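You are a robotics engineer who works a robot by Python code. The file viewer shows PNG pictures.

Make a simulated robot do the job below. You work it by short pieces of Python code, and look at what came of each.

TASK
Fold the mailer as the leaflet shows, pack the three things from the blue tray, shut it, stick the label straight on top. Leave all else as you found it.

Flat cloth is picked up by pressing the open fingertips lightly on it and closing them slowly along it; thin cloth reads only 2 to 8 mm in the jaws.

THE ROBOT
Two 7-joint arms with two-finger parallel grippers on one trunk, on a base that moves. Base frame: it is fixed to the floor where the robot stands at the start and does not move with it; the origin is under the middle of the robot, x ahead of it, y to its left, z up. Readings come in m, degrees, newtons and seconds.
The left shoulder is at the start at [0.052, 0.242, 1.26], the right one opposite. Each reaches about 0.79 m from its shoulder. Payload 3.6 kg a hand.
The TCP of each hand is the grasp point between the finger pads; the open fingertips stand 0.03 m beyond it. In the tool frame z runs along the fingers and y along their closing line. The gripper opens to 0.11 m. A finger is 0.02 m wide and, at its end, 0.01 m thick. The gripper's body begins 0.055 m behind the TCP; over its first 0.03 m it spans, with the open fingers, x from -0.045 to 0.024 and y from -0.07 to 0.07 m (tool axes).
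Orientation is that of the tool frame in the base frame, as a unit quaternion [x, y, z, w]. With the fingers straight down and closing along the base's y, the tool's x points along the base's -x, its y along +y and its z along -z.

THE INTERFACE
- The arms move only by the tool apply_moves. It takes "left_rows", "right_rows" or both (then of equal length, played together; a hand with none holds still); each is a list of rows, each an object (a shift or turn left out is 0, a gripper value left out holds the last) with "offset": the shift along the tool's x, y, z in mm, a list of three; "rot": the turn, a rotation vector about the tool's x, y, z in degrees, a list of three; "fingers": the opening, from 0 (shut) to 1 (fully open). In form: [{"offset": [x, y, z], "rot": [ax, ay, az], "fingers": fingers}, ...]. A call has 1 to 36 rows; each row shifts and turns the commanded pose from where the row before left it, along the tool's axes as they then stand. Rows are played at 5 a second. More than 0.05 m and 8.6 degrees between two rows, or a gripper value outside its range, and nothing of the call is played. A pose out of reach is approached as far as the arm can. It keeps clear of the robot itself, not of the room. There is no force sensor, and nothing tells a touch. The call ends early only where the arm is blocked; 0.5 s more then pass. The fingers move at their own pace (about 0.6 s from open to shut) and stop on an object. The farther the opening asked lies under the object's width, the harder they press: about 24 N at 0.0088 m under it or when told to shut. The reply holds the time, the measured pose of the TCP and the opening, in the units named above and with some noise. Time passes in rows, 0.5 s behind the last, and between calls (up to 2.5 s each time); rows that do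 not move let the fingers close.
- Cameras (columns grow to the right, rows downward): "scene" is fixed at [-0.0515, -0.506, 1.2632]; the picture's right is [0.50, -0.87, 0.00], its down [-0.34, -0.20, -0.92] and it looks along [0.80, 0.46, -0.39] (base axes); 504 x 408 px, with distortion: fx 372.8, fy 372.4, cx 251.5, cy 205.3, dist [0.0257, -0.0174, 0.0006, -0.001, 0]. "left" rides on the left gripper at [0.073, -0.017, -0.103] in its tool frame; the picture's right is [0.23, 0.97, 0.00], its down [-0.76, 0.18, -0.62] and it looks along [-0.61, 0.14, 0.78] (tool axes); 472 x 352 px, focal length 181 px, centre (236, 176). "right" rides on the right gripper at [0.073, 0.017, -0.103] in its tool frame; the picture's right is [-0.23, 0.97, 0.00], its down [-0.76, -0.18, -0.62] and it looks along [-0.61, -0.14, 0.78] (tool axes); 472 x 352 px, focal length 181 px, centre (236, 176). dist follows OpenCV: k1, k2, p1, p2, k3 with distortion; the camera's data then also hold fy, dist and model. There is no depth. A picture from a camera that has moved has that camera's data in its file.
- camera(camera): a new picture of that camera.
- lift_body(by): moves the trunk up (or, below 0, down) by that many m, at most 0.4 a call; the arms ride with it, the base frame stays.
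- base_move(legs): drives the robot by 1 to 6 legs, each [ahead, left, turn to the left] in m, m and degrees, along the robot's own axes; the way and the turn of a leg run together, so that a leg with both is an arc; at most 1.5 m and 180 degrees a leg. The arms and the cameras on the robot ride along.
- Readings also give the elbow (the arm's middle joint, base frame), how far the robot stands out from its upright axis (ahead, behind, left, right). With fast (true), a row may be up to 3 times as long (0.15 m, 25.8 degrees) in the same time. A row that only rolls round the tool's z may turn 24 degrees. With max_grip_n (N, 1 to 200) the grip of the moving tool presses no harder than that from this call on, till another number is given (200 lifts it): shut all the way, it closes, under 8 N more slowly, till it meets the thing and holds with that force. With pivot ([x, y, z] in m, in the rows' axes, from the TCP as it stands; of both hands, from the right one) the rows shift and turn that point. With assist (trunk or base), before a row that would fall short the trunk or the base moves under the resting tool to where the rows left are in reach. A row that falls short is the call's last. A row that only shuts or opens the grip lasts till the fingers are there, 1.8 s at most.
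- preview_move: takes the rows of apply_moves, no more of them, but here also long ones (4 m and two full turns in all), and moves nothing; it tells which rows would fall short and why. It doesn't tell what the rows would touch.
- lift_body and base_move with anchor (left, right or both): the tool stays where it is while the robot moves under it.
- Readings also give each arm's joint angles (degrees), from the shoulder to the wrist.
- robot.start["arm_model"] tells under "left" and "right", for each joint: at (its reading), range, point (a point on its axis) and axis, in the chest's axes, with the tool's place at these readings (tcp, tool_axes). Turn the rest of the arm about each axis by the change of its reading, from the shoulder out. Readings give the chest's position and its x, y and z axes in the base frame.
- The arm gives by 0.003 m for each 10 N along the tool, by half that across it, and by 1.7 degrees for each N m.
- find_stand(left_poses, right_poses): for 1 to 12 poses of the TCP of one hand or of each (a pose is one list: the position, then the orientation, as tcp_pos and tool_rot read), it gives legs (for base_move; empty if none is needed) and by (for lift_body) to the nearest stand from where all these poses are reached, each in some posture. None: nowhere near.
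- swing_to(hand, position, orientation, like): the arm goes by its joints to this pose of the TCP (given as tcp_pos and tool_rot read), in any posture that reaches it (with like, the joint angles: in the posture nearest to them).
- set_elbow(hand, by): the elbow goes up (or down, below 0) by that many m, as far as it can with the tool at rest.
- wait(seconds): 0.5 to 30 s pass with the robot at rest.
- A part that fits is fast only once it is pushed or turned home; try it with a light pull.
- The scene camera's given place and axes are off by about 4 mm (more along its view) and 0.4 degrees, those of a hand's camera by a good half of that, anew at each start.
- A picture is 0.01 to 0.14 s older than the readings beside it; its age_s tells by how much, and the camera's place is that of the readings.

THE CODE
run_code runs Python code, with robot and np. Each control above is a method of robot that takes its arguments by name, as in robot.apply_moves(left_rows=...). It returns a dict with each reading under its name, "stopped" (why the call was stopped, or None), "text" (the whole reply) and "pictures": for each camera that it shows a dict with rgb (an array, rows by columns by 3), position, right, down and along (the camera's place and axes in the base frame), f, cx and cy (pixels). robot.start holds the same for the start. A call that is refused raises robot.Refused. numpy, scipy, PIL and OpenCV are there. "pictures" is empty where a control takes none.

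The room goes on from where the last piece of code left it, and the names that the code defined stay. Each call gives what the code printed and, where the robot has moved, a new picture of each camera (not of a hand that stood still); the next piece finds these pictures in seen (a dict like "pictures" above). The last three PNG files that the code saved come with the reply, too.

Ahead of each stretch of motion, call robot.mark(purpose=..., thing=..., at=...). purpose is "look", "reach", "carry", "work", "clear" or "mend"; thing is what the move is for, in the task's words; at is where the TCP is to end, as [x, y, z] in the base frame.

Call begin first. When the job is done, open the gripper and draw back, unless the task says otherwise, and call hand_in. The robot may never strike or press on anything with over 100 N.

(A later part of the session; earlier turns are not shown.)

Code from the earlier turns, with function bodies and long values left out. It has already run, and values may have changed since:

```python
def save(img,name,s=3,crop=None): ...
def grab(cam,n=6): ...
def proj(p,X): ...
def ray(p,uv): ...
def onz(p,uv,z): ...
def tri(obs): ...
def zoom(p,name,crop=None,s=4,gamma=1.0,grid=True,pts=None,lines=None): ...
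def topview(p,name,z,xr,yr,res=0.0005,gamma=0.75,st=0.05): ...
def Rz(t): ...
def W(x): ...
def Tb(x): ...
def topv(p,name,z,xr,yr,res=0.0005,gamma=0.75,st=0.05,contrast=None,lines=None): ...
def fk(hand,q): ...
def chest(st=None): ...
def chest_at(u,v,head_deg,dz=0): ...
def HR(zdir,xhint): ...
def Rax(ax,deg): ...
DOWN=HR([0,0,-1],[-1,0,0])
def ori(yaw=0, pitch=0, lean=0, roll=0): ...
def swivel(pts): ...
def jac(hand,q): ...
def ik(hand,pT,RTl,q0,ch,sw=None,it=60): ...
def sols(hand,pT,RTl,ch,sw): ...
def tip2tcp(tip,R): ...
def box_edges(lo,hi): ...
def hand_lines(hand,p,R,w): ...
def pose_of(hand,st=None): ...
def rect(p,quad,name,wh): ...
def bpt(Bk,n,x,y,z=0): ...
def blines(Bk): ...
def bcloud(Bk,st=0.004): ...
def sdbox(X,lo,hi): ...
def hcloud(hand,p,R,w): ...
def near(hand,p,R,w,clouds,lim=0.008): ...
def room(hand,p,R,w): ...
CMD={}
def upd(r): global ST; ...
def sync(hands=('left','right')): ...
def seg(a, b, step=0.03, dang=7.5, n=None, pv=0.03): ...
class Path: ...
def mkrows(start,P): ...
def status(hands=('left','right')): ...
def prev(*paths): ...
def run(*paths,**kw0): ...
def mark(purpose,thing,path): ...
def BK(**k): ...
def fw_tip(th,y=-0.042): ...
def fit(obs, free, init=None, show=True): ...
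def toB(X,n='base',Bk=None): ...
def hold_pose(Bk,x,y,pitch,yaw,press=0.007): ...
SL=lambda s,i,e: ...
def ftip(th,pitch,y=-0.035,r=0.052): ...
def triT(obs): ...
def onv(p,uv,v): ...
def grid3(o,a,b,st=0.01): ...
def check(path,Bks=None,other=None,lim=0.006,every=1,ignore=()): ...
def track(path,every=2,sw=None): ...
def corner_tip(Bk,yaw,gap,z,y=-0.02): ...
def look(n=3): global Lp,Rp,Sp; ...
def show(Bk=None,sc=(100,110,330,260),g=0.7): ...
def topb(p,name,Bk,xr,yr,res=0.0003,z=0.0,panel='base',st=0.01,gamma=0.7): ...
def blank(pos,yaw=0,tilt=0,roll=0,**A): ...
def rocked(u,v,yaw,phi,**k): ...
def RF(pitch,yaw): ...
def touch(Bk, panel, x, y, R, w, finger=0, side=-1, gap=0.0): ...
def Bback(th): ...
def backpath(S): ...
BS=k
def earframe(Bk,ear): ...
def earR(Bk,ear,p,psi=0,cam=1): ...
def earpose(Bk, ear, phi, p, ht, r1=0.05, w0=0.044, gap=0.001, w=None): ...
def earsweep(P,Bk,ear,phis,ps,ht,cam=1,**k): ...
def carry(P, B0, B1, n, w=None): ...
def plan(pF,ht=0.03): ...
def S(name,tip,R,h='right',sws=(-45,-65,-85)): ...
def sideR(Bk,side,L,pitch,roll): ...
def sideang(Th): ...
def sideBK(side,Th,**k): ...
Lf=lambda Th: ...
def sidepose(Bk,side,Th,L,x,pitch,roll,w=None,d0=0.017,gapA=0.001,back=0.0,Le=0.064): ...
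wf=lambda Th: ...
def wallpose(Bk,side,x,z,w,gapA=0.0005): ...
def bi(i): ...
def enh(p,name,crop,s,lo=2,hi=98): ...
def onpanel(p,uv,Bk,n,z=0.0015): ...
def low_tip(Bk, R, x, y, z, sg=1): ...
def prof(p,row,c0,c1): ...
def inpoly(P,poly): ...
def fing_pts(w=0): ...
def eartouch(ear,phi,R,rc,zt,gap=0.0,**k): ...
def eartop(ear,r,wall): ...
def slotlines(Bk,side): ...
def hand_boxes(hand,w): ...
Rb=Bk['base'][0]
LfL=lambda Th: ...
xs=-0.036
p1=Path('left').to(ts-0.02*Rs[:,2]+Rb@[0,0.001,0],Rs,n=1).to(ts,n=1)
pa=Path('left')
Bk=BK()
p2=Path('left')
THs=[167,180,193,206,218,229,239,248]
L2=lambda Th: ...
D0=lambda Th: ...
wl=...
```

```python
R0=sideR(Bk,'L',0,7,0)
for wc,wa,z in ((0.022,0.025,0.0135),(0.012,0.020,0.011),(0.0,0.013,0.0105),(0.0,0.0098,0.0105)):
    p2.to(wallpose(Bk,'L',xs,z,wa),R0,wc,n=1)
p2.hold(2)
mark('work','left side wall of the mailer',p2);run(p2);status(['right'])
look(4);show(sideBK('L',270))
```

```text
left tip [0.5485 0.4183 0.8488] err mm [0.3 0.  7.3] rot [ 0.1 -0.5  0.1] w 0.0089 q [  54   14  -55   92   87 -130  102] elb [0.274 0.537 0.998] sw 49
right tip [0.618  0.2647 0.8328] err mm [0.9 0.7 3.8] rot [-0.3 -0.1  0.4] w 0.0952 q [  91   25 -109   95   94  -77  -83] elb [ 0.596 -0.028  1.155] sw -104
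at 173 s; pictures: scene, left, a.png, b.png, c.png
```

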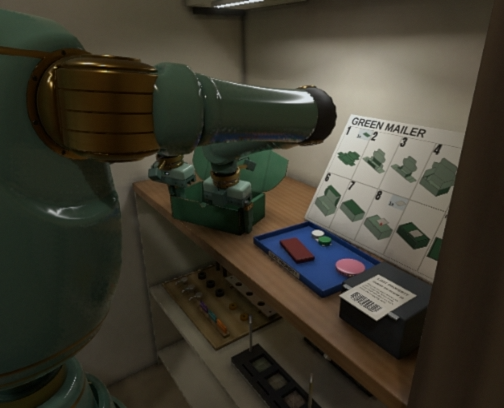

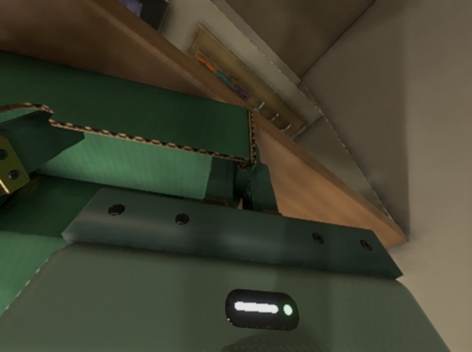

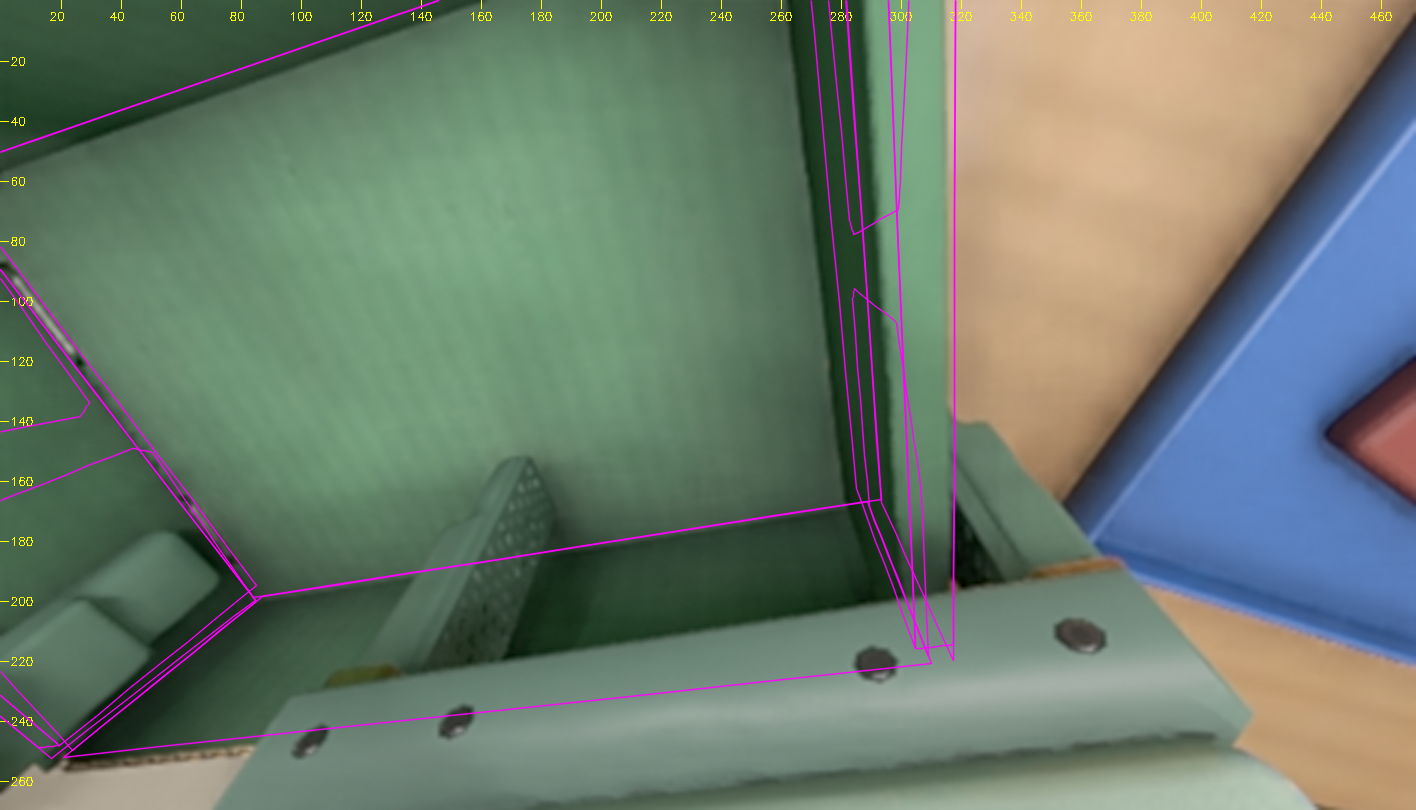

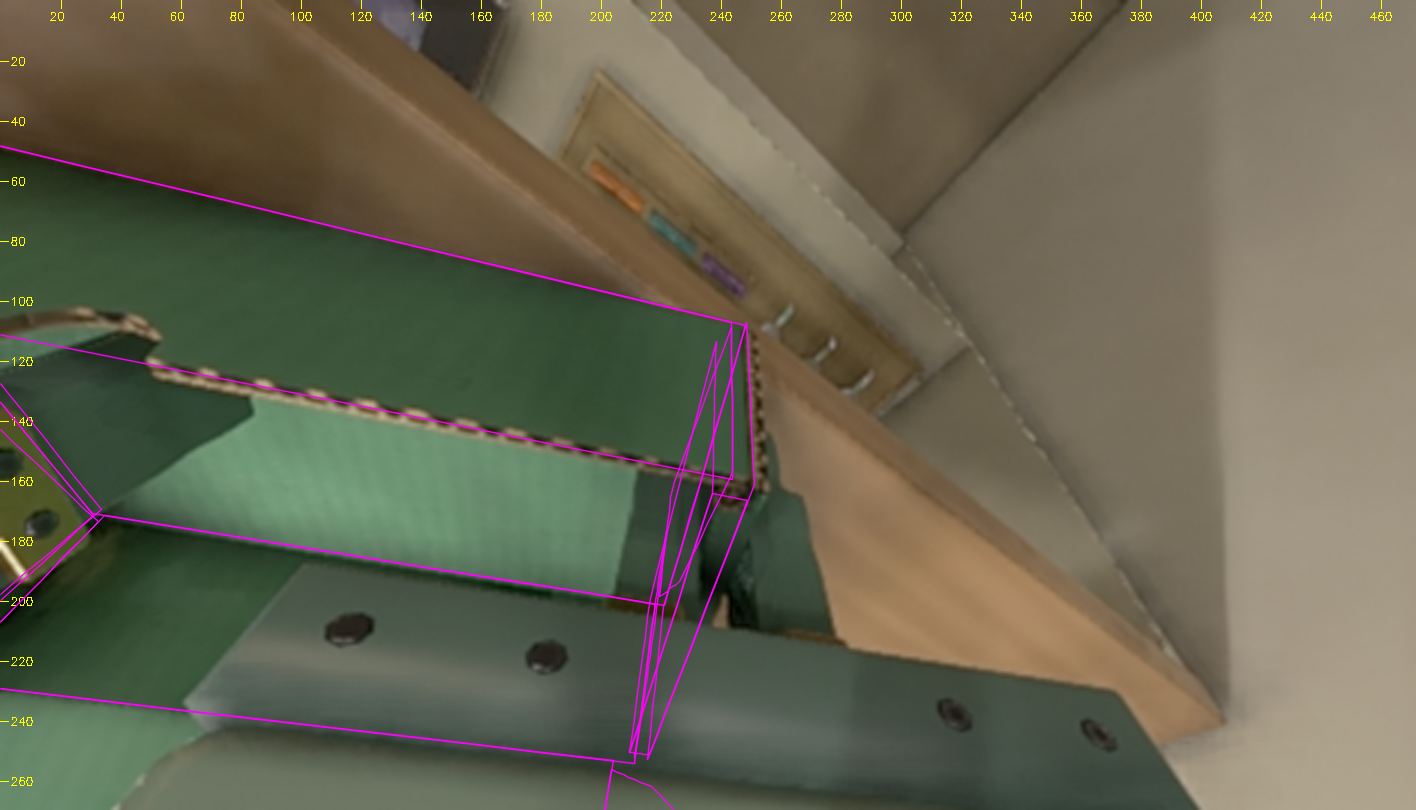

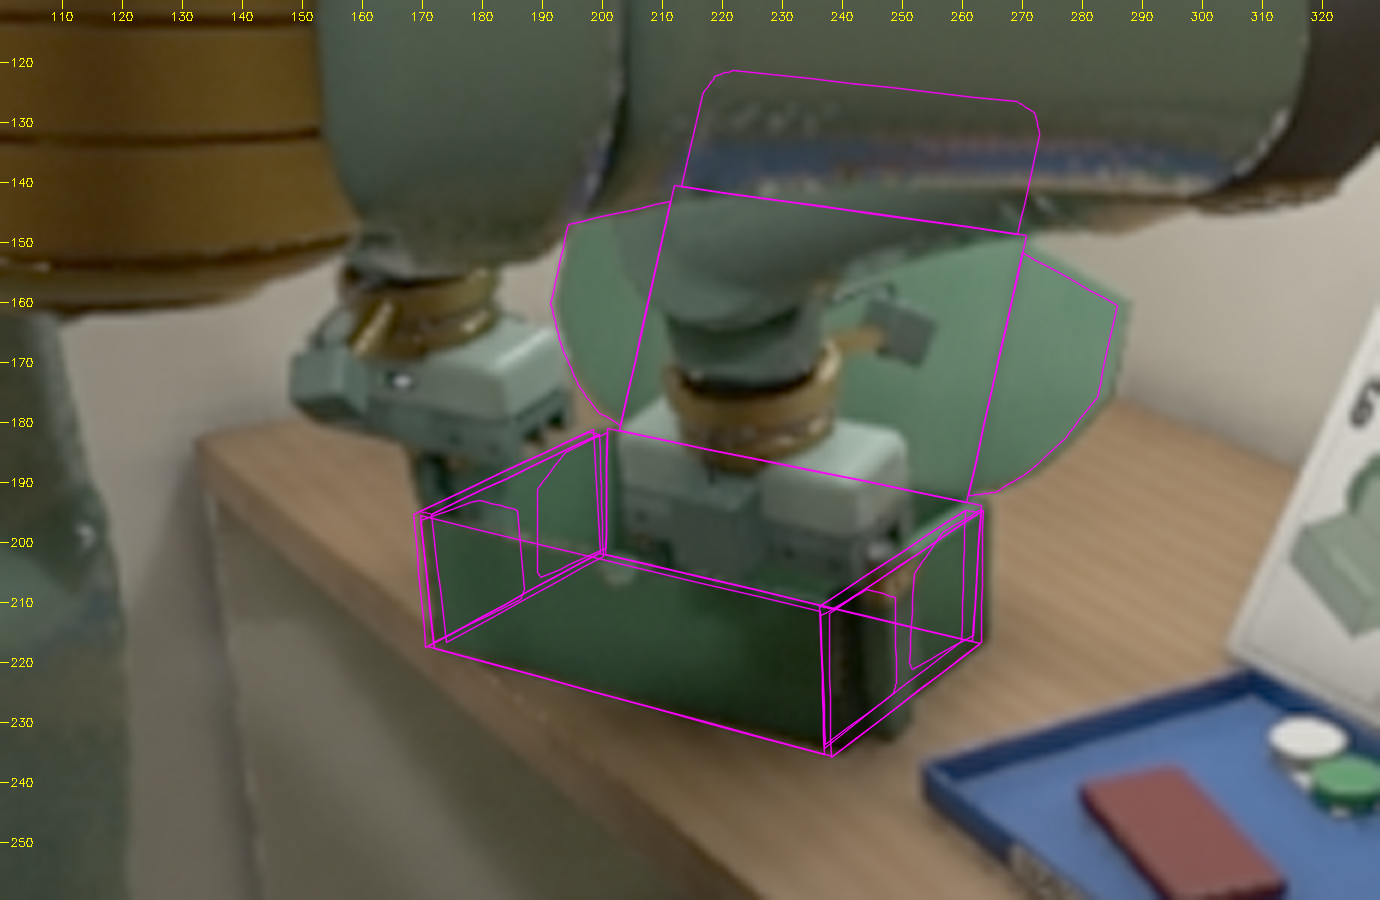

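```python
look(8)
zoom(Rp,'a.png',(0,70,110,270),5,0.5);zoom(Lp,'b.png',(195,95,290,215),8,0.45)
Bk=sideBK('L',270)
for x,L,pit,yw in ((0.028,58,10,0),(0.028,58,10,15),(0.03,58,15,20),(0.03,52,10,20),(0.035,58,10,25)):
    Rq=Bk['base'][0]@Rax([0,0,1],-yw)@Rax([0,1,0],-pit)@Rax([1,0,0],L)@Rax([0,0,1],180)@DOWN
    t=low_tip(Bk,Rq,x,0.103,0.069)
    p=Path('right').to(t,Rq,0.0,n=1);print(x,L,pit,yw,(Bk['base'][0].T@Rq[:,2]).round(2));check(p,Bk,Path('left'),lim=0.02)
```

```text
0.028 58 10 0 [ 0.09  0.85 -0.52]
right 1 {('tipp', 'BL'): (6.8, 0), ('tipm', 'BL'): (16.2, 0), ('cam', 'lid'): (-8.9, 0), ('cam', 'tuck'): (14.6, 0), ('tipp', 'SL'): (6.9, 0), ('tipm', 'SL'): (11.2, 0), ('tipp', 'PL'): (2.9, 0), ('tipm', 'PL'): (11.2, 0), ('tipp', 'IL'): (2.9, 0), ('tipm', 'IL'): (12.6, 0), ('body', 'obody'): (18.5, 0), ('back', 'obody'): (-2.5, 0), ('tipp', 'oback'): (19.9, 0), ('finp', 'oback'): (13.9, 0), ('tipm', 'oback'): (14.9, 0), ('finm', 'oback'): (13.0, 0), ('body', 'oback'): (15.9, 0), ('back', 'oback'): (16.8, 0), ('body', 'oflange'): (11.2, 0), ('body', 'owrist'): (6.6, 0), 'table': (64, 0), 'wall': (297, 0)}
0.028 58 10 15 [ 0.31  0.8  -0.52]
right 1 {('tipp', 'BL'): (7.0, 0), ('tipm', 'BL'): (15.6, 0), ('cam', 'lid'): (16.1, 0), ('tipp', 'SL'): (4.8, 0), ('tipm', 'SL'): (11.3, 0), ('tipp', 'PL'): (3.5, 0), ('tipm', 'PL'): (11.3, 0), ('tipp', 'IL'): (4.0, 0), ('tipm', 'IL'): (14.0, 0), ('finp', 'obody'): (16.2, 0), ('finm', 'obody'): (17.5, 0), ('body', 'obody'): (0.6, 0), ('back', 'obody'): (-8.8, 0), ('tipp', 'oback'): (16.4, 0), ('finp', 'oback'): (4.5, 0), ('tipm', 'oback'): (13.5, 0), ('finm', 'oback'): (3.3, 0), ('body', 'oback'): (7.4, 0), ('back', 'oback'): (4.9, 0), ('body', 'oflange'): (1.4, 0), ('back', 'oflange'): (4.0, 0), ('body', 'owrist'): (-0.6, 0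), 'table': (64, 0), 'wall': (298, 0)}
0.03 58 15 20 [ 0.42  0.75 -0.51]
right 1 {('tipp', 'BL'): (7.6, 0), ('tipm', 'BL'): (16.3, 0), ('tipp', 'SL'): (4.2, 0), ('tipm', 'SL'): (11.3, 0), ('tipp', 'PL'): (4.0, 0), ('tipm', 'PL'): (11.3, 0), ('tipp', 'IL'): (4.4, 0), ('tipm', 'IL'): (14.4, 0), ('finp', 'obody'): (9.0, 0), ('finm', 'obody'): (10.0, 0), ('body', 'obody'): (-10.9, 0), ('back', 'obody'): (-9.6, 0), ('flange', 'obody'): (15.6, 0), ('tipp', 'oback'): (16.4, 0), ('finp', 'oback'): (0.2, 0), ('tipm', 'oback'): (12.3, 0), ('finm', 'oback'): (-1.4, 0), ('body', 'oback'): (0.4, 0), ('back', 'oback'): (0.5, 0), ('body', 'oflange'): (-8.5, 0), ('back', 'oflange'): (0.8, 0), ('body', 'owrist'): (-4.0, 0), 'table': (63, 0), 'wall': (298, 0)}
0.03 52 10 20 [ 0.37  0.7  -0.61]
right 1 {('tipp', 'BL'): (6.6, 0), ('tipm', 'BL'): (15.0, 0), ('tipp', 'SL'): (4.3, 0), ('tipm', 'SL'): (11.1, 0), ('tipp', 'PL'): (3.9, 0), ('tipm', 'PL'): (11.1, 0), ('tipp', 'IL'): (4.2, 0), ('tipm', 'IL'): (14.0, 0), ('finp', 'obody'): (13.6, 0), ('finm', 'obody'): (16.3, 0), ('body', 'obody'): (-4.1, 0), ('back', 'obody'): (-10.4, 0), ('flange', 'obody'): (18.2, 0), ('tipp', 'oback'): (17.0, 0), ('finp', 'oback'): (2.3, 0), ('tipm', 'oback'): (14.8, 0), ('finm', 'oback'): (1.3, 0), ('body', 'oback'): (0.6, 0), ('back', 'oback'): (-2.5, 0), ('finm', 'oflange'): (18.7, 0), ('body', 'oflange'): (-1.1, 0), ('back', 'oflange'): (-2.6, 0), ('body', 'owrist'): (-12.6, 0), ('back', 'owrist'): (10.6, 0), 'table': (69, 0), 'wall': (296, 0)}
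0.035 58 10 25 [ 0.44  0.73 -0.52]
right 1 {('tipp', 'BL'): (5.6, 0), ('tipm', 'BL'): (15.0, 0), ('tipp', 'SL'): (3.6, 0), ('tipm', 'SL'): (11.6, 0), ('tipp', 'PL'): (3.6, 0), ('finp', 'PL'): (19.9, 0), ('tipm', 'PL'): (11.6, 0), ('tipp', 'IL'): (4.3, 0), ('finp', 'IL'): (19.9, 0), ('tipm', 'IL'): (14.1, 0), ('finp', 'obody'): (11.8, 0), ('finm', 'obody'): (14.4, 0), ('body', 'obody'): (-6.6, 0), ('back', 'obody'): (-10.0, 0), ('flange', 'obody'): (13.7, 0), ('finp', 'oback'): (3.8, 0), ('tipm', 'oback'): (18.7, 0), ('finm', 'oback'): (2.4, 0), ('body', 'oback'): (0.3, 0), ('back', 'oback'): (-3.6, 0), ('body', 'oflange'): (-0.7, 0), ('back', 'oflange'): (-3.3, 0), ('body', 'owrist'): (-5.2, 0), ('back', 'owrist'): (18.3, 0), 'table': (64, 0), 'wall': (296, 0)}
at 173 s; pictures: a.png, b.png
```

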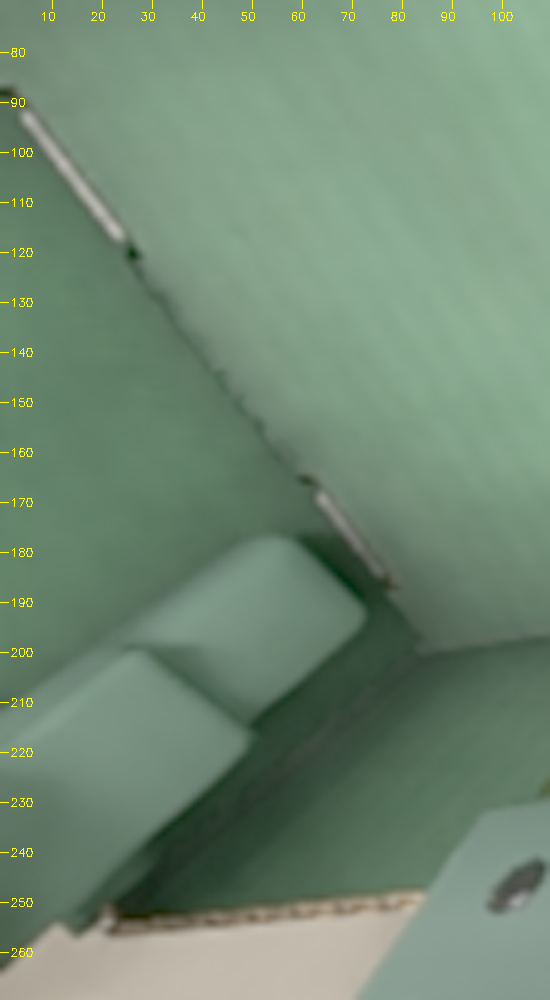

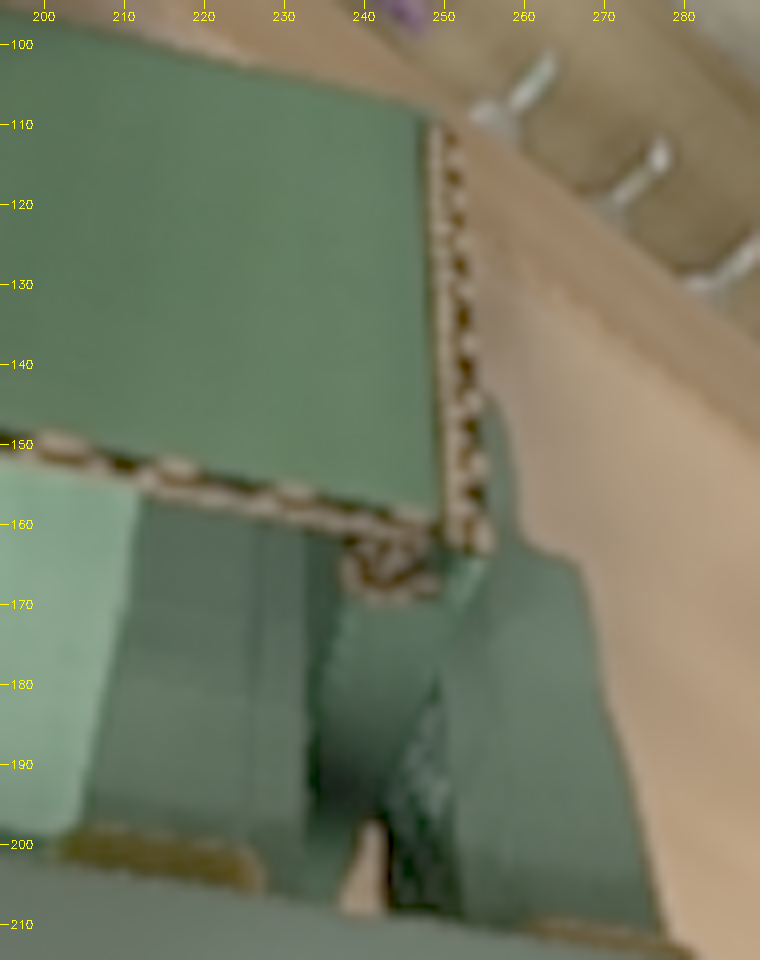

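```python
Bk=BK(SL=90,PL=67,IL=113);CL=bcloud(Bk,0.006)
pL,RL=pose_of('left');oc=hcloud('left',pL,RL,0.009)
res=[]
for x in (0.03,0.038,0.046):
  for L in (10,20,30):
    for pit in (0,5,10):
      for yw in (-10,0,10,20):
        Rq=Bk['base'][0]@Rax([0,0,1],-yw)@Rax([0,1,0],-pit)@Rax([1,0,0],L)@Rax([0,0,1],180)@DOWN
        t=bpt(Bk,'base',x,0.1015,0.0705);p=t-0.03*Rq[:,2]
        a=[d for k_,n_,d in near('right',p,Rq,0.0,{k:CL[k] for k in ('lid','tuck','WL','B')},0.05)]
        b=[d for k_,n_,d in near('right',p,Rq,0.0,oc,0.05)]
        res.append((min(min(a+[50]),min(b+[50])),x,L,pit,yw,min(a+[50]),min(b+[50])))
res.sort(reverse=True)
for r_ in res[:12]: print(np.round(r_,3))
```

```text
[ 1.     0.046 10.     5.     0.     1.     1.5  ]
[-1.1   0.03 10.    0.    0.    1.   -1.1 ]
[ -1.9     0.038  10.      5.    -10.      0.8    -1.9  ]
[-2.4    0.038 10.     0.    10.     1.5   -2.4  ]
[-2.4   0.03 20.    0.    0.   -1.7  -2.4 ]
[ -3.     0.03  30.    10.   -10.    -0.9   -3.  ]
[-3.2    0.046 10.     0.    20.     1.6   -3.2  ]
[-3.3   0.03 10.    0.   10.    8.2  -3.3 ]
[-3.4    0.046 10.     0.    10.    -3.4    2.8  ]
[ -3.5     0.046  20.     10.    -10.     -1.6    -3.5  ]
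[-3.5    0.038 10.     0.    20.     8.5   -3.5  ]
[ -3.6    0.03  10.     0.   -10.    -3.6    0.2 ]
at 173 s; pictures: none, as the robot has not moved
```

```python
from scipy.spatial import cKDTree
def hsurf(hand,w,st=0.005):
    out=[];nm=[]
    for n,(lo,hi) in hand_boxes(hand,w).items():
        ax=[np.linspace(lo[i],hi[i],max(2,int((hi[i]-lo[i])/st)+1)) for i in range(3)]
        if n in('flange','wrist'):
            a=np.linspace(0,2*np.pi,40,endpoint=False)
            G=np.array([[r*np.cos(t),r*np.sin(t),z] for t in a for z in ax[2] for r in ((hi[0],) if ax[2][0]<z<ax[2][-1] else (hi[0],hi[0]*0.85))])
        else:
            G=np.stack(np.meshgrid(*ax),-1).reshape(-1,3);G=G[np.any(np.isclose(G,lo)|np.isclose(G,hi),axis=1)]
        out.append(G);nm+= [n]*len(G)
    return np.vstack(out),np.array(nm)
HS={}
def hs(hand,w):
    k=(hand,round(w,3))
    if k not in HS: HS[k]=hsurf(hand,k[1])
    return HS[k]
def hdist(hand,p,R,w,T,names=None):
    G,nm=hs(hand,w);d,i=T.query(G@R.T+p);j=d.argmin();return round(d[j]*1000,1),nm[j],(names[i[j]] if names is not None else None)
def htree(hand,p,R,w):
    G,nm=hs(hand,w);return cKDTree(G@R.T+p),nm
CL=bcloud(Bk,0.004);ks=('lid','tuck','WL','B');TL=cKDTree(np.vstack([CL[k] for k in ks]));nL=np.concatenate([[k]*len(CL[k]) for k in ks])
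tipL=Path('left').tip
for lp in (7,13):
  RLq=sideR(Bk,'L',0,lp,0);To,no=htree('left',tipL-0.03*RLq[:,2],RLq,0.009);res=[]
  for w in (0,0.04,0.07,0.095):
   for x in (0.022,0.03,0.038):
    for L in (5,15,25,35):
     for pit in (0,5,10):
      for yw in (-10,0,10):
        Rq=Bk['base'][0]@Rax([0,0,1],-yw)@Rax([0,1,0],-pit)@Rax([1,0,0],L)@Rax([0,0,1],180)@DOWN
        t=bpt(Bk,'base',x,0.1015,0.0705)+(Rq[:,1]*(w/2+0.005) if w else 0);p=t-0.03*Rq[:,2]
        a=hdist('right',p,Rq,w,TL,nL);b=hdist('right',p,Rq,w,To,no)
        res.append((min(a[0],b[0]),w,x,L,pit,yw,a,b))
  res.sort(key=lambda r:-r[0])
  for w in (0,0.04,0.07,0.095):
    for r_ in [r for r in res if r[1]==w][:3]: print(lp,*[str(v) if not isinstance(v,tuple) else '%s %s %s'%v for v in r_],sep=' | ')
print(Rq[:,1]@Bk['base'][0])
```

```text
7 | 2.7 | 0 | 0.03 | 5 | 0 | 0 | 2.7 cam tuck | 3.0 back wrist
7 | 2.4 | 0 | 0.03 | 15 | 0 | 10 | 8.7 cam tuck | 2.4 back wrist
7 | 2.4 | 0 | 0.038 | 35 | 5 | 10 | 5.5 cam lid | 2.4 back back
7 | 2.9 | 0.04 | 0.038 | 5 | 0 | 10 | 2.9 cam tuck | 7.6 back back
7 | 2.7 | 0.04 | 0.03 | 15 | 5 | 0 | 7.4 cam tuck | 2.7 back back
7 | 2.7 | 0.04 | 0.038 | 15 | 0 | 10 | 2.7 cam tuck | 4.0 back back
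7 | 4.9 | 0.07 | 0.038 | 5 | 0 | 10 | 4.9 cam tuck | 7.6 back back
7 | 4.8 | 0.07 | 0.038 | 5 | 5 | 0 | 7.1 cam tuck | 4.8 back wrist
7 | 3.1 | 0.07 | 0.038 | 15 | 0 | 10 | 3.1 cam lid | 4.0 back back
7 | 7.4 | 0.095 | 0.038 | 15 | 10 | 0 | 8.3 cam tuck | 7.4 back body
7 | 6.8 | 0.095 | 0.022 | 5 | 0 | 0 | 7.8 cam tuck | 6.8 back wrist
7 | 6.3 | 0.095 | 0.038 | 5 | 0 | 10 | 6.3 cam tuck | 7.6 back back
13 | 7.8 | 0 | 0.038 | 5 | 5 | 0 | 8.7 cam tuck | 7.8 back back
13 | 6.2 | 0 | 0.022 | 5 | 0 | 0 | 9.7 cam tuck | 6.2 back back
13 | 5.8 | 0 | 0.022 | 5 | 0 | 10 | 14.2 cam tuck | 5.8 back back
13 | 7.8 | 0.04 | 0.038 | 5 | 5 | 0 | 7.8 cam tuck | 7.8 back back
13 | 6.2 | 0.04 | 0.022 | 5 | 0 | 0 | 8.9 cam tuck | 6.2 back back
13 | 5.8 | 0.04 | 0.022 | 5 | 0 | 10 | 17.1 cam tuck | 5.8 back back
13 | 7.4 | 0.07 | 0.038 | 35 | 10 | 10 | 7.4 cam lid | 8.1 back body
13 | 7.1 | 0.07 | 0.038 | 5 | 5 | 0 | 7.1 cam tuck | 7.8 back back
13 | 6.2 | 0.07 | 0.022 | 5 | 0 | 0 | 8.1 cam tuck | 6.2 back back
13 | 9.0 | 0.095 | 0.03 | 15 | 10 | 0 | 15.4 cam tuck | 9.0 back back
13 | 8.8 | 0.095 | 0.022 | 15 | 5 | 0 | 10.9 cam lid | 8.8 back back
13 | 8.3 | 0.095 | 0.038 | 15 | 10 | 0 | 8.3 cam tuck | 8.7 back back
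[-0.0442 -0.824  -0.5649]
at 173 s; pictures: none, as the robot has not moved
```

```python
for lp in (7,12):
  RLq=sideR(Bk,'L',0,lp,0);To,no=htree('left',tipL+[0,0,0.003]-0.03*RLq[:,2],RLq,0.009);res=[]
  for w in (0.095,0.11):
   for x in (0.022,0.03,0.038,0.046):
    for L in (10,16,22,28):
     for pit in (5,10,15,20):
      for yw in (-20,-10,0,10):
        Rq=Bk['base'][0]@Rax([0,0,1],-yw)@Rax([0,1,0],-pit)@Rax([1,0,0],L)@Rax([0,0,1],180)@DOWN
        t=bpt(Bk,'base',x,0.1015,0.0705)+Rq[:,1]*(w/2+0.005);p=t-0.03*Rq[:,2]
        a=hdist('right',p,Rq,w,TL,nL);b=hdist('right',p,Rq,w,To,no)
        res.append((min(a[0],b[0]),w,x,L,pit,yw,a,b))
  res.sort(key=lambda r:-r[0])
  for w in (0.095,0.11):
    for r_ in [r for r in res if r[1]==w][:4]: print(lp,*[str(v) if not isinstance(v,tuple) else '%s %s %s'%v for v in r_],sep=' | ')
zoom(Sp,'a.png',(135,130,300,245),8,0.5,lines=blines(Bk))
```

```text
7 | 7.0 | 0.095 | 0.038 | 16 | 10 | 0 | 7.2 cam lid | 7.0 body back
7 | 5.6 | 0.095 | 0.046 | 16 | 15 | 0 | 5.6 tipp B | 6.7 back body
7 | 3.8 | 0.095 | 0.046 | 28 | 10 | 10 | 6.5 cam lid | 3.8 back body
7 | 3.6 | 0.095 | 0.046 | 22 | 10 | 10 | 13.5 cam lid | 3.6 back body
7 | 7.6 | 0.11 | 0.046 | 16 | 5 | 10 | 7.9 cam lid | 7.6 back back
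7 | 6.8 | 0.11 | 0.038 | 10 | 10 | 0 | 13.5 cam tuck | 6.8 back body
7 | 6.8 | 0.11 | 0.046 | 10 | 15 | 0 | 8.7 tipp B | 6.8 back body
7 | 6.5 | 0.11 | 0.03 | 10 | 5 | 0 | 8.2 cam tuck | 6.5 back body
12 | 9.9 | 0.095 | 0.03 | 16 | 10 | 0 | 14.3 cam lid | 9.9 back back
12 | 9.9 | 0.095 | 0.038 | 16 | 15 | 0 | 13.6 tipp B | 9.9 back back
12 | 9.6 | 0.095 | 0.038 | 22 | 15 | 0 | 9.6 tipp B | 10.4 back body
12 | 9.0 | 0.095 | 0.022 | 16 | 5 | 0 | 9.7 cam lid | 9.0 back body
12 | 13.1 | 0.11 | 0.046 | 22 | 10 | 10 | 13.1 cam lid | 13.8 back body
12 | 10.5 | 0.11 | 0.038 | 16 | 15 | 0 | 12.2 tipp B | 10.5 body back
12 | 10.1 | 0.11 | 0.03 | 16 | 10 | 0 | 13.0 cam lid | 10.1 back body
12 | 9.9 | 0.11 | 0.038 | 22 | 5 | 10 | 9.9 cam lid | 11.7 back body
at 173 s; pictures: a.png
```

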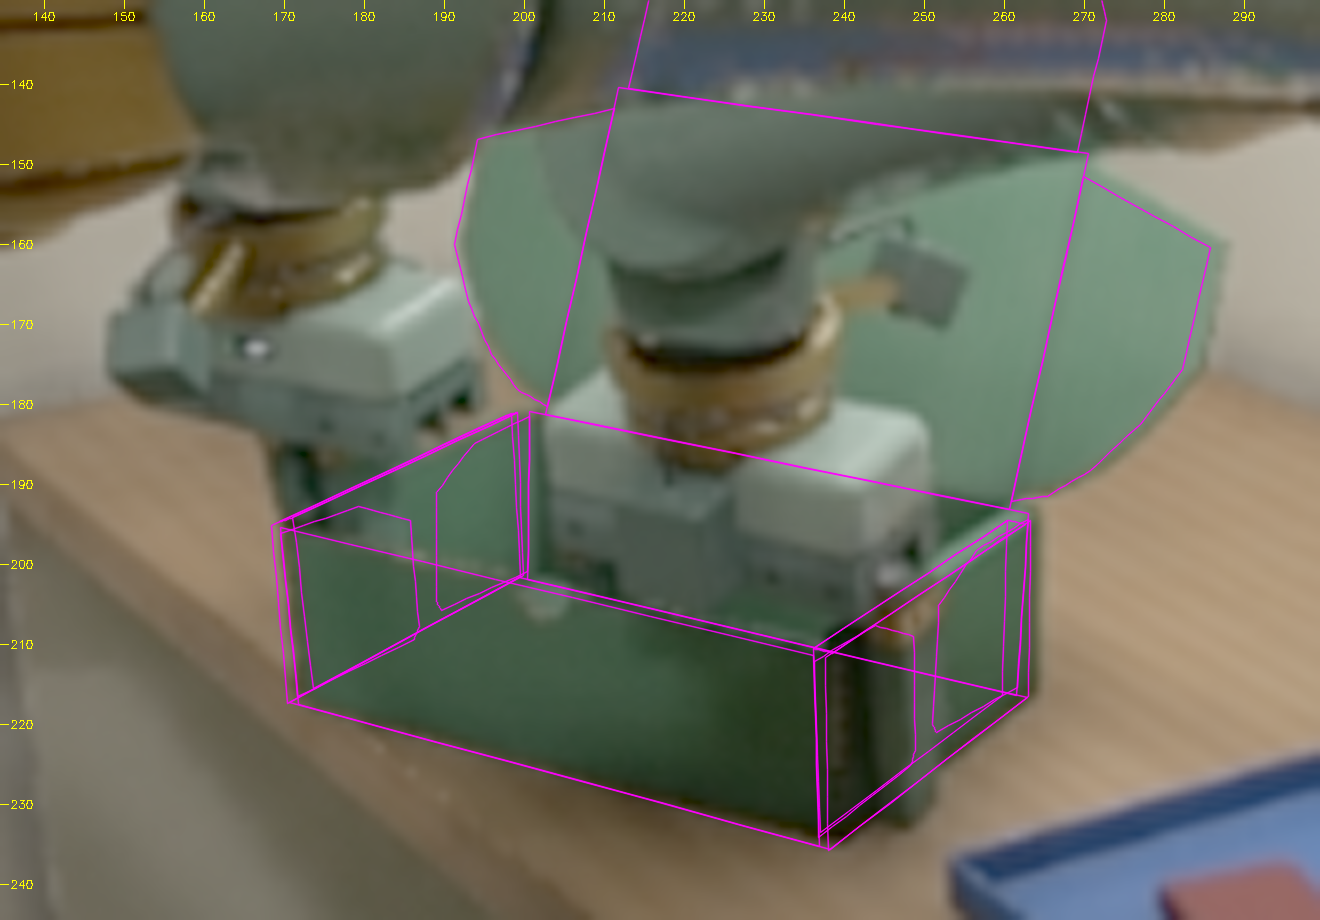

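```python
pm,Rm=pose_of('left');tm=pm+0.03*Rm[:,2];cb=toB(tm,'base',Bk);print(cb)
yI=cb[1]-0.0026
def RR(L,pit,yw=0): return Bk['base'][0]@Rax([0,0,1],-yw)@Rax([0,1,0],-pit)@Rax([1,0,0],L)@Rax([0,0,1],180)@DOWN
Rq=RR(18,13,3);wq=0.11
tq=bpt(Bk,'base',0.039,yI,0.0705)+Rq[:,1]*(wq/2+0.005)
RLq=sideR(Bk,'L',0,12,0);c=CMD['left'];tl=Path('left').tip;piv=tl-0.025*c[1][:,2]
pl=Path('left').to(piv+0.025*RLq[:,2],RLq,n=2)
t0=toB(Path('right').tip,'base',Bk);print(t0,toB(tq,'base',Bk))
pr=Path('right').to(d=Rb@[0,-0.002,0.008],w=0.102,n=1)
pr.via([bpt(Bk,'base',t0[0]+0.002,t0[1]-0.004,0.10),bpt(Bk,'base',0.04,-0.035,0.10),tq+Rb@[0,-0.012,0.014]],Rq,wq,n=9,rs=(0.2,0.9)).to(tq+[0,0,0.004],n=1)
To,no=htree('left',pl.cur[0]+[0,0,0.005],RLq,0.009)
ks=[k for k in CL if k!='base'];TA=cKDTree(np.vstack([CL[k] for k in ks]));nA=np.concatenate([[k]*len(CL[k]) for k in ks])
for p in pr.P: print(toB(p[0]+0.03*p[1][:,2],'base',Bk).round(3),hdist('right',*p,TA,nA),hdist('right',*p,To,no))
track(pr);prev(pl,pr)
```

```text
[-0.0357  0.106   0.0178]
[-0.0387 -0.0629 -0.002 ] [0.0402 0.0462 0.0524]
[-0.039 -0.065  0.006] (np.float64(6.8), np.str_('finm'), np.str_('F')) (np.float64(41.4), np.str_('finm'), np.str_('body'))
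[-0.037 -0.065  0.03 ] (np.float64(7.1), np.str_('tipp'), np.str_('SR')) (np.float64(40.6), np.str_('finm'), np.str_('body'))
[-0.034 -0.064  0.054] (np.float64(6.4), np.str_('tipp'), np.str_('SR')) (np.float64(39.6), np.str_('finm'), np.str_('body'))
[-0.027 -0.062  0.078] (np.float64(7.8), np.str_('tipp'), np.str_('PR')) (np.float64(36.7), np.str_('finm'), np.str_('body'))
[-0.013 -0.057  0.096] (np.float64(21.7), np.str_('tipp'), np.str_('SR')) (np.float64(32.4), np.str_('finm'), np.str_('body'))
[ 0.009 -0.047  0.1  ] (np.float64(21.4), np.str_('tipp'), np.str_('PR')) (np.float64(35.6), np.str_('finm'), np.str_('body'))
[ 0.026 -0.031  0.095] (np.float64(17.0), np.str_('tipp'), np.str_('PR')) (np.float64(43.1), np.str_('finm'), np.str_('body'))
[ 0.035 -0.01   0.087] (np.float64(26.7), np.str_('tipp'), np.str_('lid')) (np.float64(34.2), np.str_('finm'), np.str_('back'))
[0.039 0.012 0.077] (np.float64(20.8), np.str_('tipp'), np.str_('B')) (np.float64(22.2), np.str_('back'), np.str_('body'))
[0.04  0.034 0.066] (np.float64(16.7), np.str_('tipm'), np.str_('IL')) (np.float64(12.5), np.str_('back'), np.str_('body'))
[0.04  0.046 0.056] (np.float64(4.3), np.str_('tipm'), np.str_('IL')) (np.float64(9.8), np.str_('back'), np.str_('body'))
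right ik err 0.000 min [  92.   13. -108.   75.   95.  -81.  -98.] max [ 101.   29. -104.   99.  107.  -61.  -82.] end [  94.   13. -105.   75.  102.  -61.  -98.] elbow vmax 0.040 zmin 1.158
left 2 every row is in reach
right 11 every row is in reach
at 173 s; pictures: scene
```

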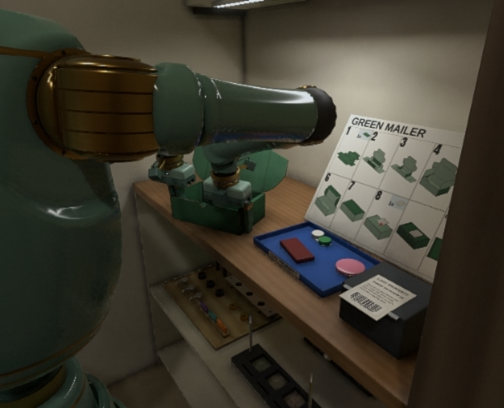

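```python
mark('reach','top edge of the left side wall',pr);run(pl,pr)
look(6)
zoom(Rp,'a.png',(60,40,260,230),5,0.55,lines=blines(Bk));zoom(Lp,'b.png',(150,95,290,215),7,0.45);zoom(Rp,'c.png',(60,40,260,230),5,0.55)
```

```text
left tip [0.5491 0.419  0.8482] err mm [-1.  -0.3  6.4] rot [-0.1  0.4  0.1] w 0.0089 q [  52   15  -54   96   82 -129  102] elb [0.264 0.538 0.987] sw 48
right tip [0.644  0.395  0.8896] err mm [ 1.5 -1.3  2.2] rot [0.3 0.1 0.3] w 0.1099 q [ 90  14 -98  76  98 -67 -96] elb [0.588 0.034 1.149] sw -96
at 175 s; pictures: scene, right, left, a.png, b.png, c.png
```

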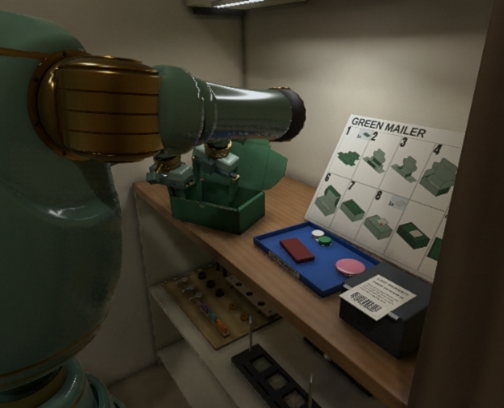

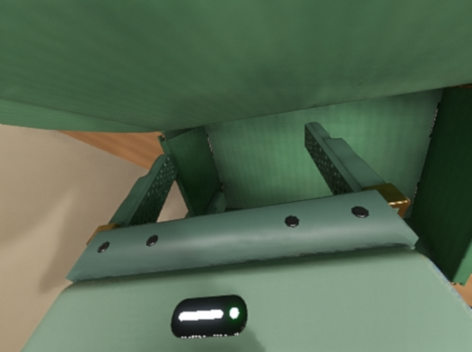

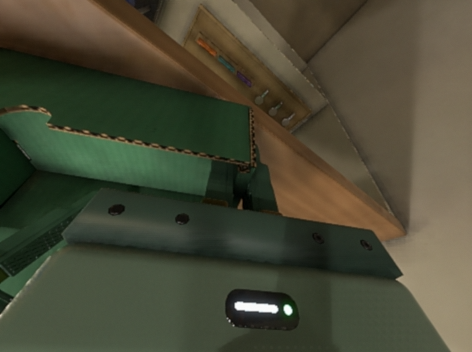

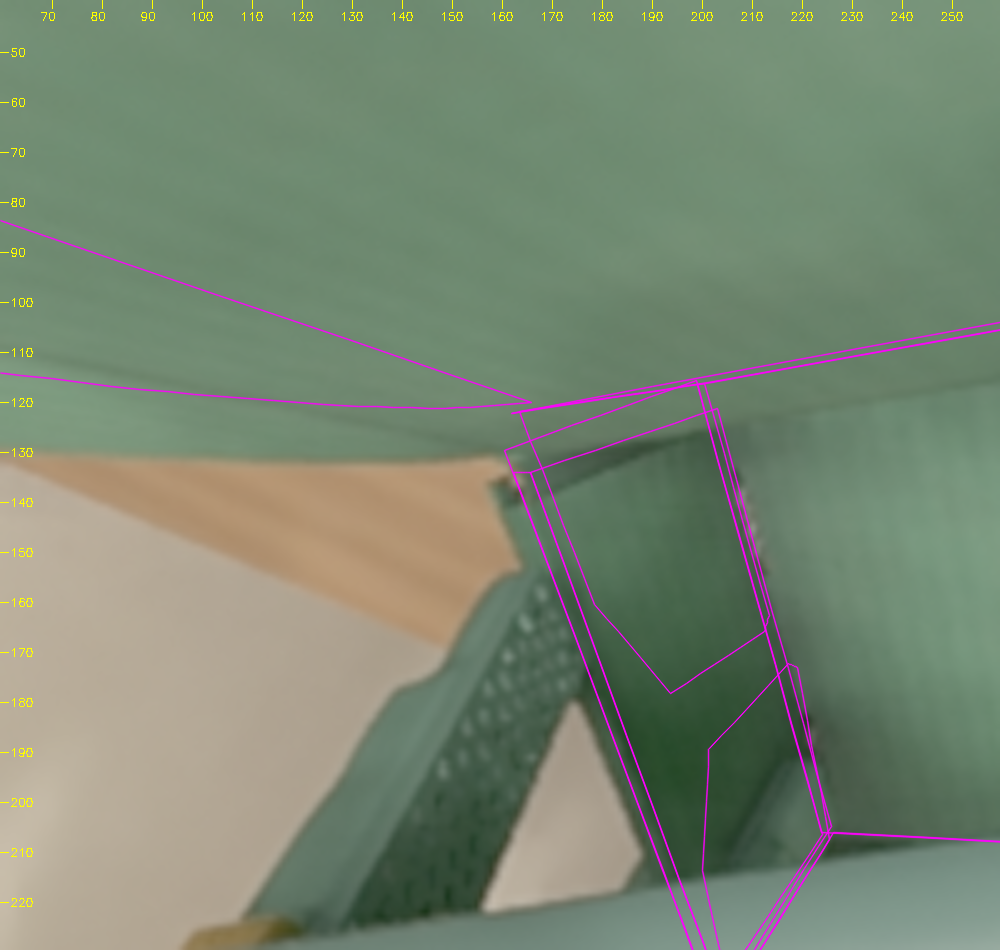

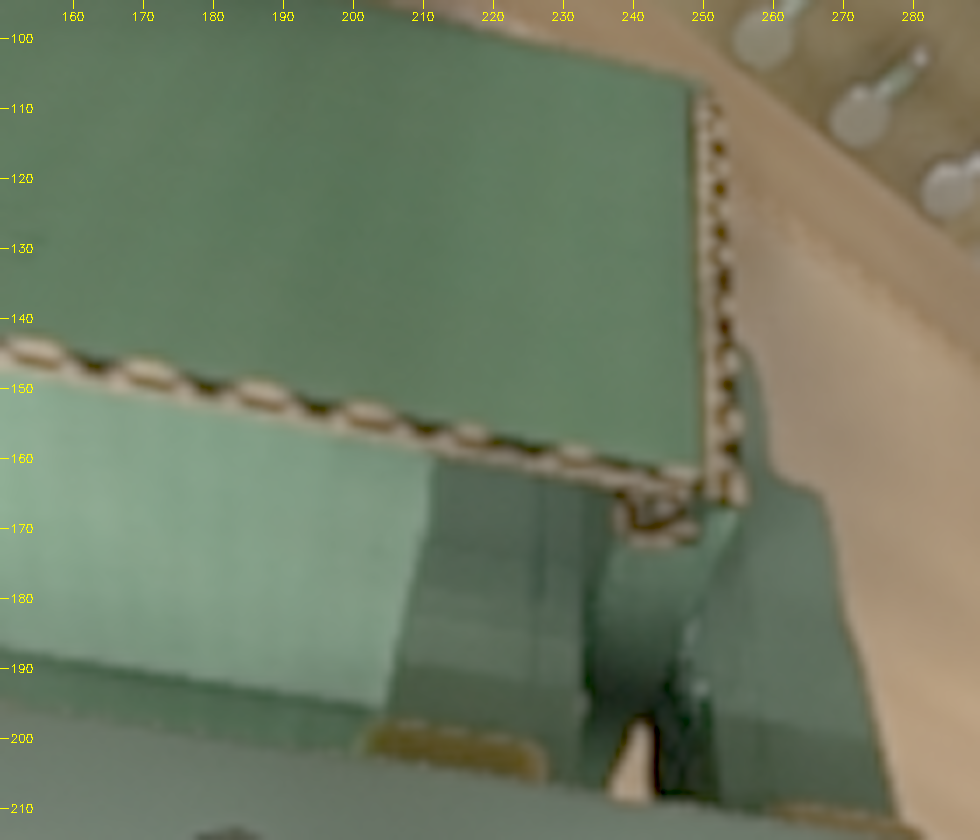

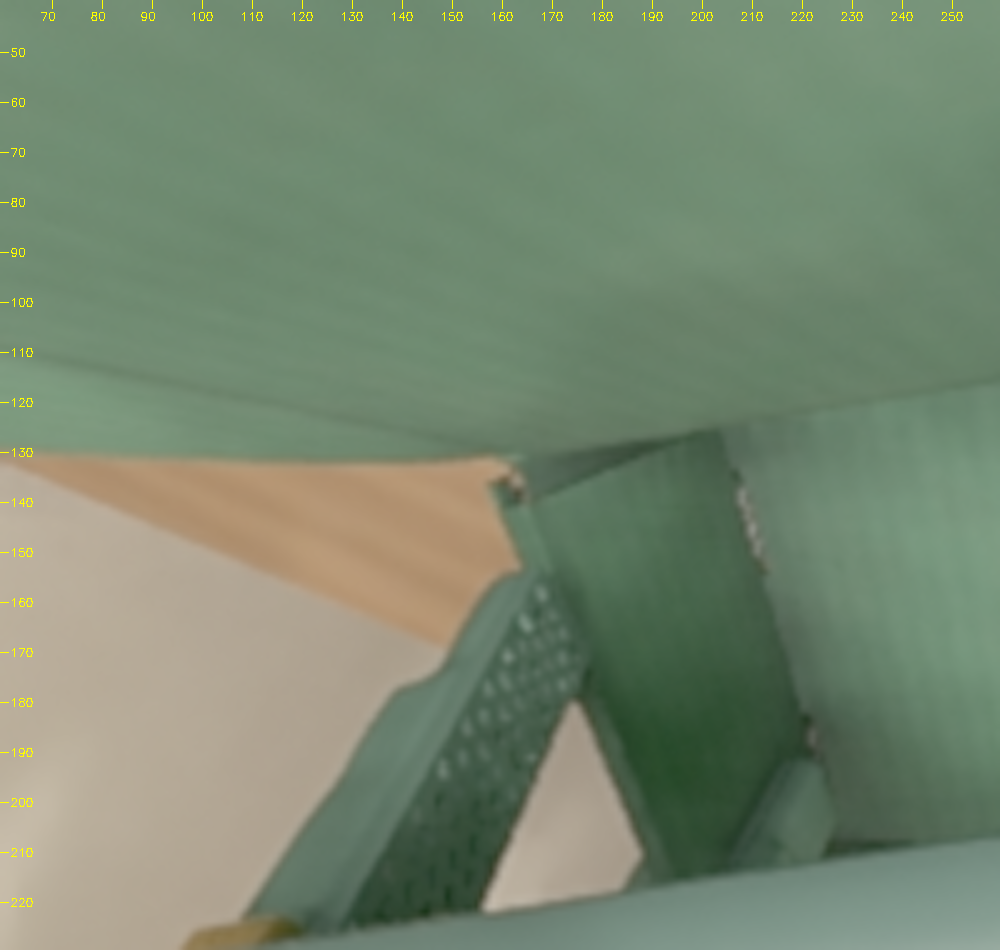

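```python
pm,Rm=pose_of('left');To,no=htree('left',pm,Rm,0.009);pR,RRm=pose_of('right')
G,nm=hs('right',0.11);d,i=To.query(G@RRm.T+pR)
for n in np.unique(nm):
    j=np.where(nm==n)[0];k=j[d[j].argmin()];print(n,round(d[k]*1000,1),no[i[k]])
ft=pR+0.03*RRm[:,2]-RRm[:,1]*0.06;print('finger face centre',toB(ft,'base',Bk),[toB(ft+RRm@np.array([a*0.01,b*0.005,0]),'base',Bk).round(4) for a in(-1,1) for b in (-1,1)])
zoom(Sp,'a.png',(135,110,300,245),8,0.5)
pr=Path('right').to(d=Rb@[0,-0.002,-0.008],n=2).to(d=[0,0,-0.015],n=3);prev(pr)
for p in pr.P: print(hdist('right',*p,To,no))
```

```text
back 10.6 body
body 12.4 back
cam 91.5 body
finm 25.9 back
finp 81.3 body
flange 40.7 body
tipm 33.4 back
tipp 88.8 body
wrist 57.3 wrist
finger face centre [0.0395 0.1015 0.077 ] [array([0.0297, 0.1068, 0.0763]), array([0.0299, 0.0972, 0.0732]), array([0.0491, 0.1058, 0.0808]), array([0.0494, 0.0963, 0.0777])]
right 5 every row is in reach
(np.float64(8.7), np.str_('back'), np.str_('body'))
(np.float64(7.6), np.str_('back'), np.str_('body'))
(np.float64(6.4), np.str_('back'), np.str_('body'))
(np.float64(5.4), np.str_('back'), np.str_('body'))
(np.float64(4.5), np.str_('back'), np.str_('body'))
at 175 s; pictures: scene, a.png
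```

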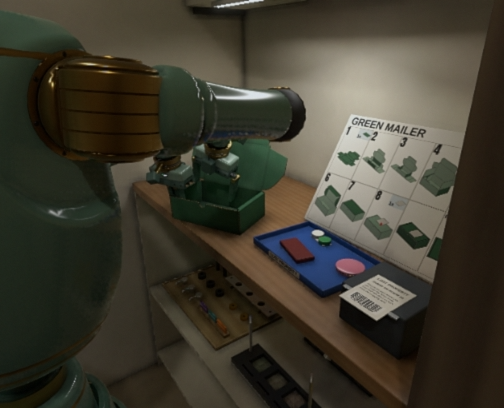

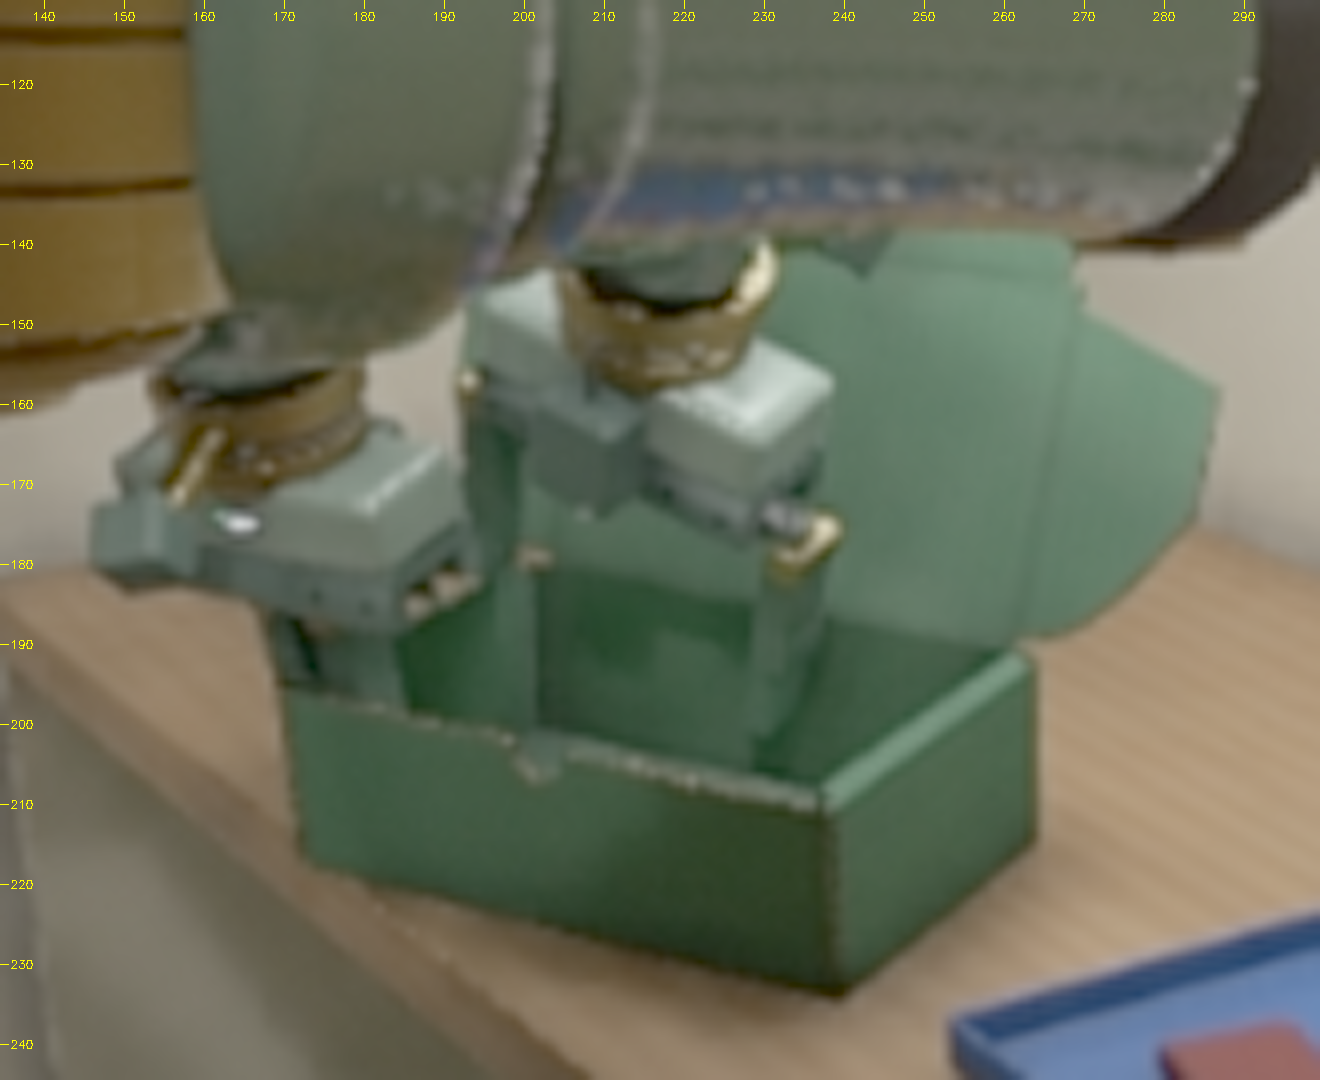

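```python
Rbefore=Rp;Lbefore=Lp
pr=Path('right').to(d=Rb@[0.003,0.001,-0.004],n=1).to(d=[0,0,-0.015],n=4).hold(1)
mark('work','tabs of the left side wall',pr);ok=run(pr);status(['left'])
look(6);zoom(Rp,'a.png',(140,110,250,220),8,0.55);zoom(Lp,'b.png',(210,130,280,215),10,0.45)
pR,RRm=pose_of('right');ft=pR+0.03*RRm[:,2]-RRm[:,1]*0.06;print([toB(ft+RRm@np.array([a*0.01,b*0.005,0]),'base',Bk).round(4) for a in(-1,1) for b in (-1,1)])
```

```text
right tip [0.6462 0.4    0.8804] err mm [ 1.4  1.6 12. ] rot [ 2.6  0.8 -0.1] w 0.1099 q [ 88  15 -97  75  97 -64 -99] elb [0.587 0.034 1.142] sw -95
left tip [0.5507 0.4182 0.8472] err mm [ 0.6 -1.1  5.4] rot [-0.2  0.1  0.3] w 0.009 q [  52   15  -54   95   81 -128  101] elb [0.264 0.538 0.987] sw 48
[array([0.0341, 0.1096, 0.0695]), array([0.0343, 0.1003, 0.0661]), array([0.0535, 0.1084, 0.0741]), array([0.0537, 0.099 , 0.0706])]
at 176 s; pictures: scene, right, a.png, b.png
```

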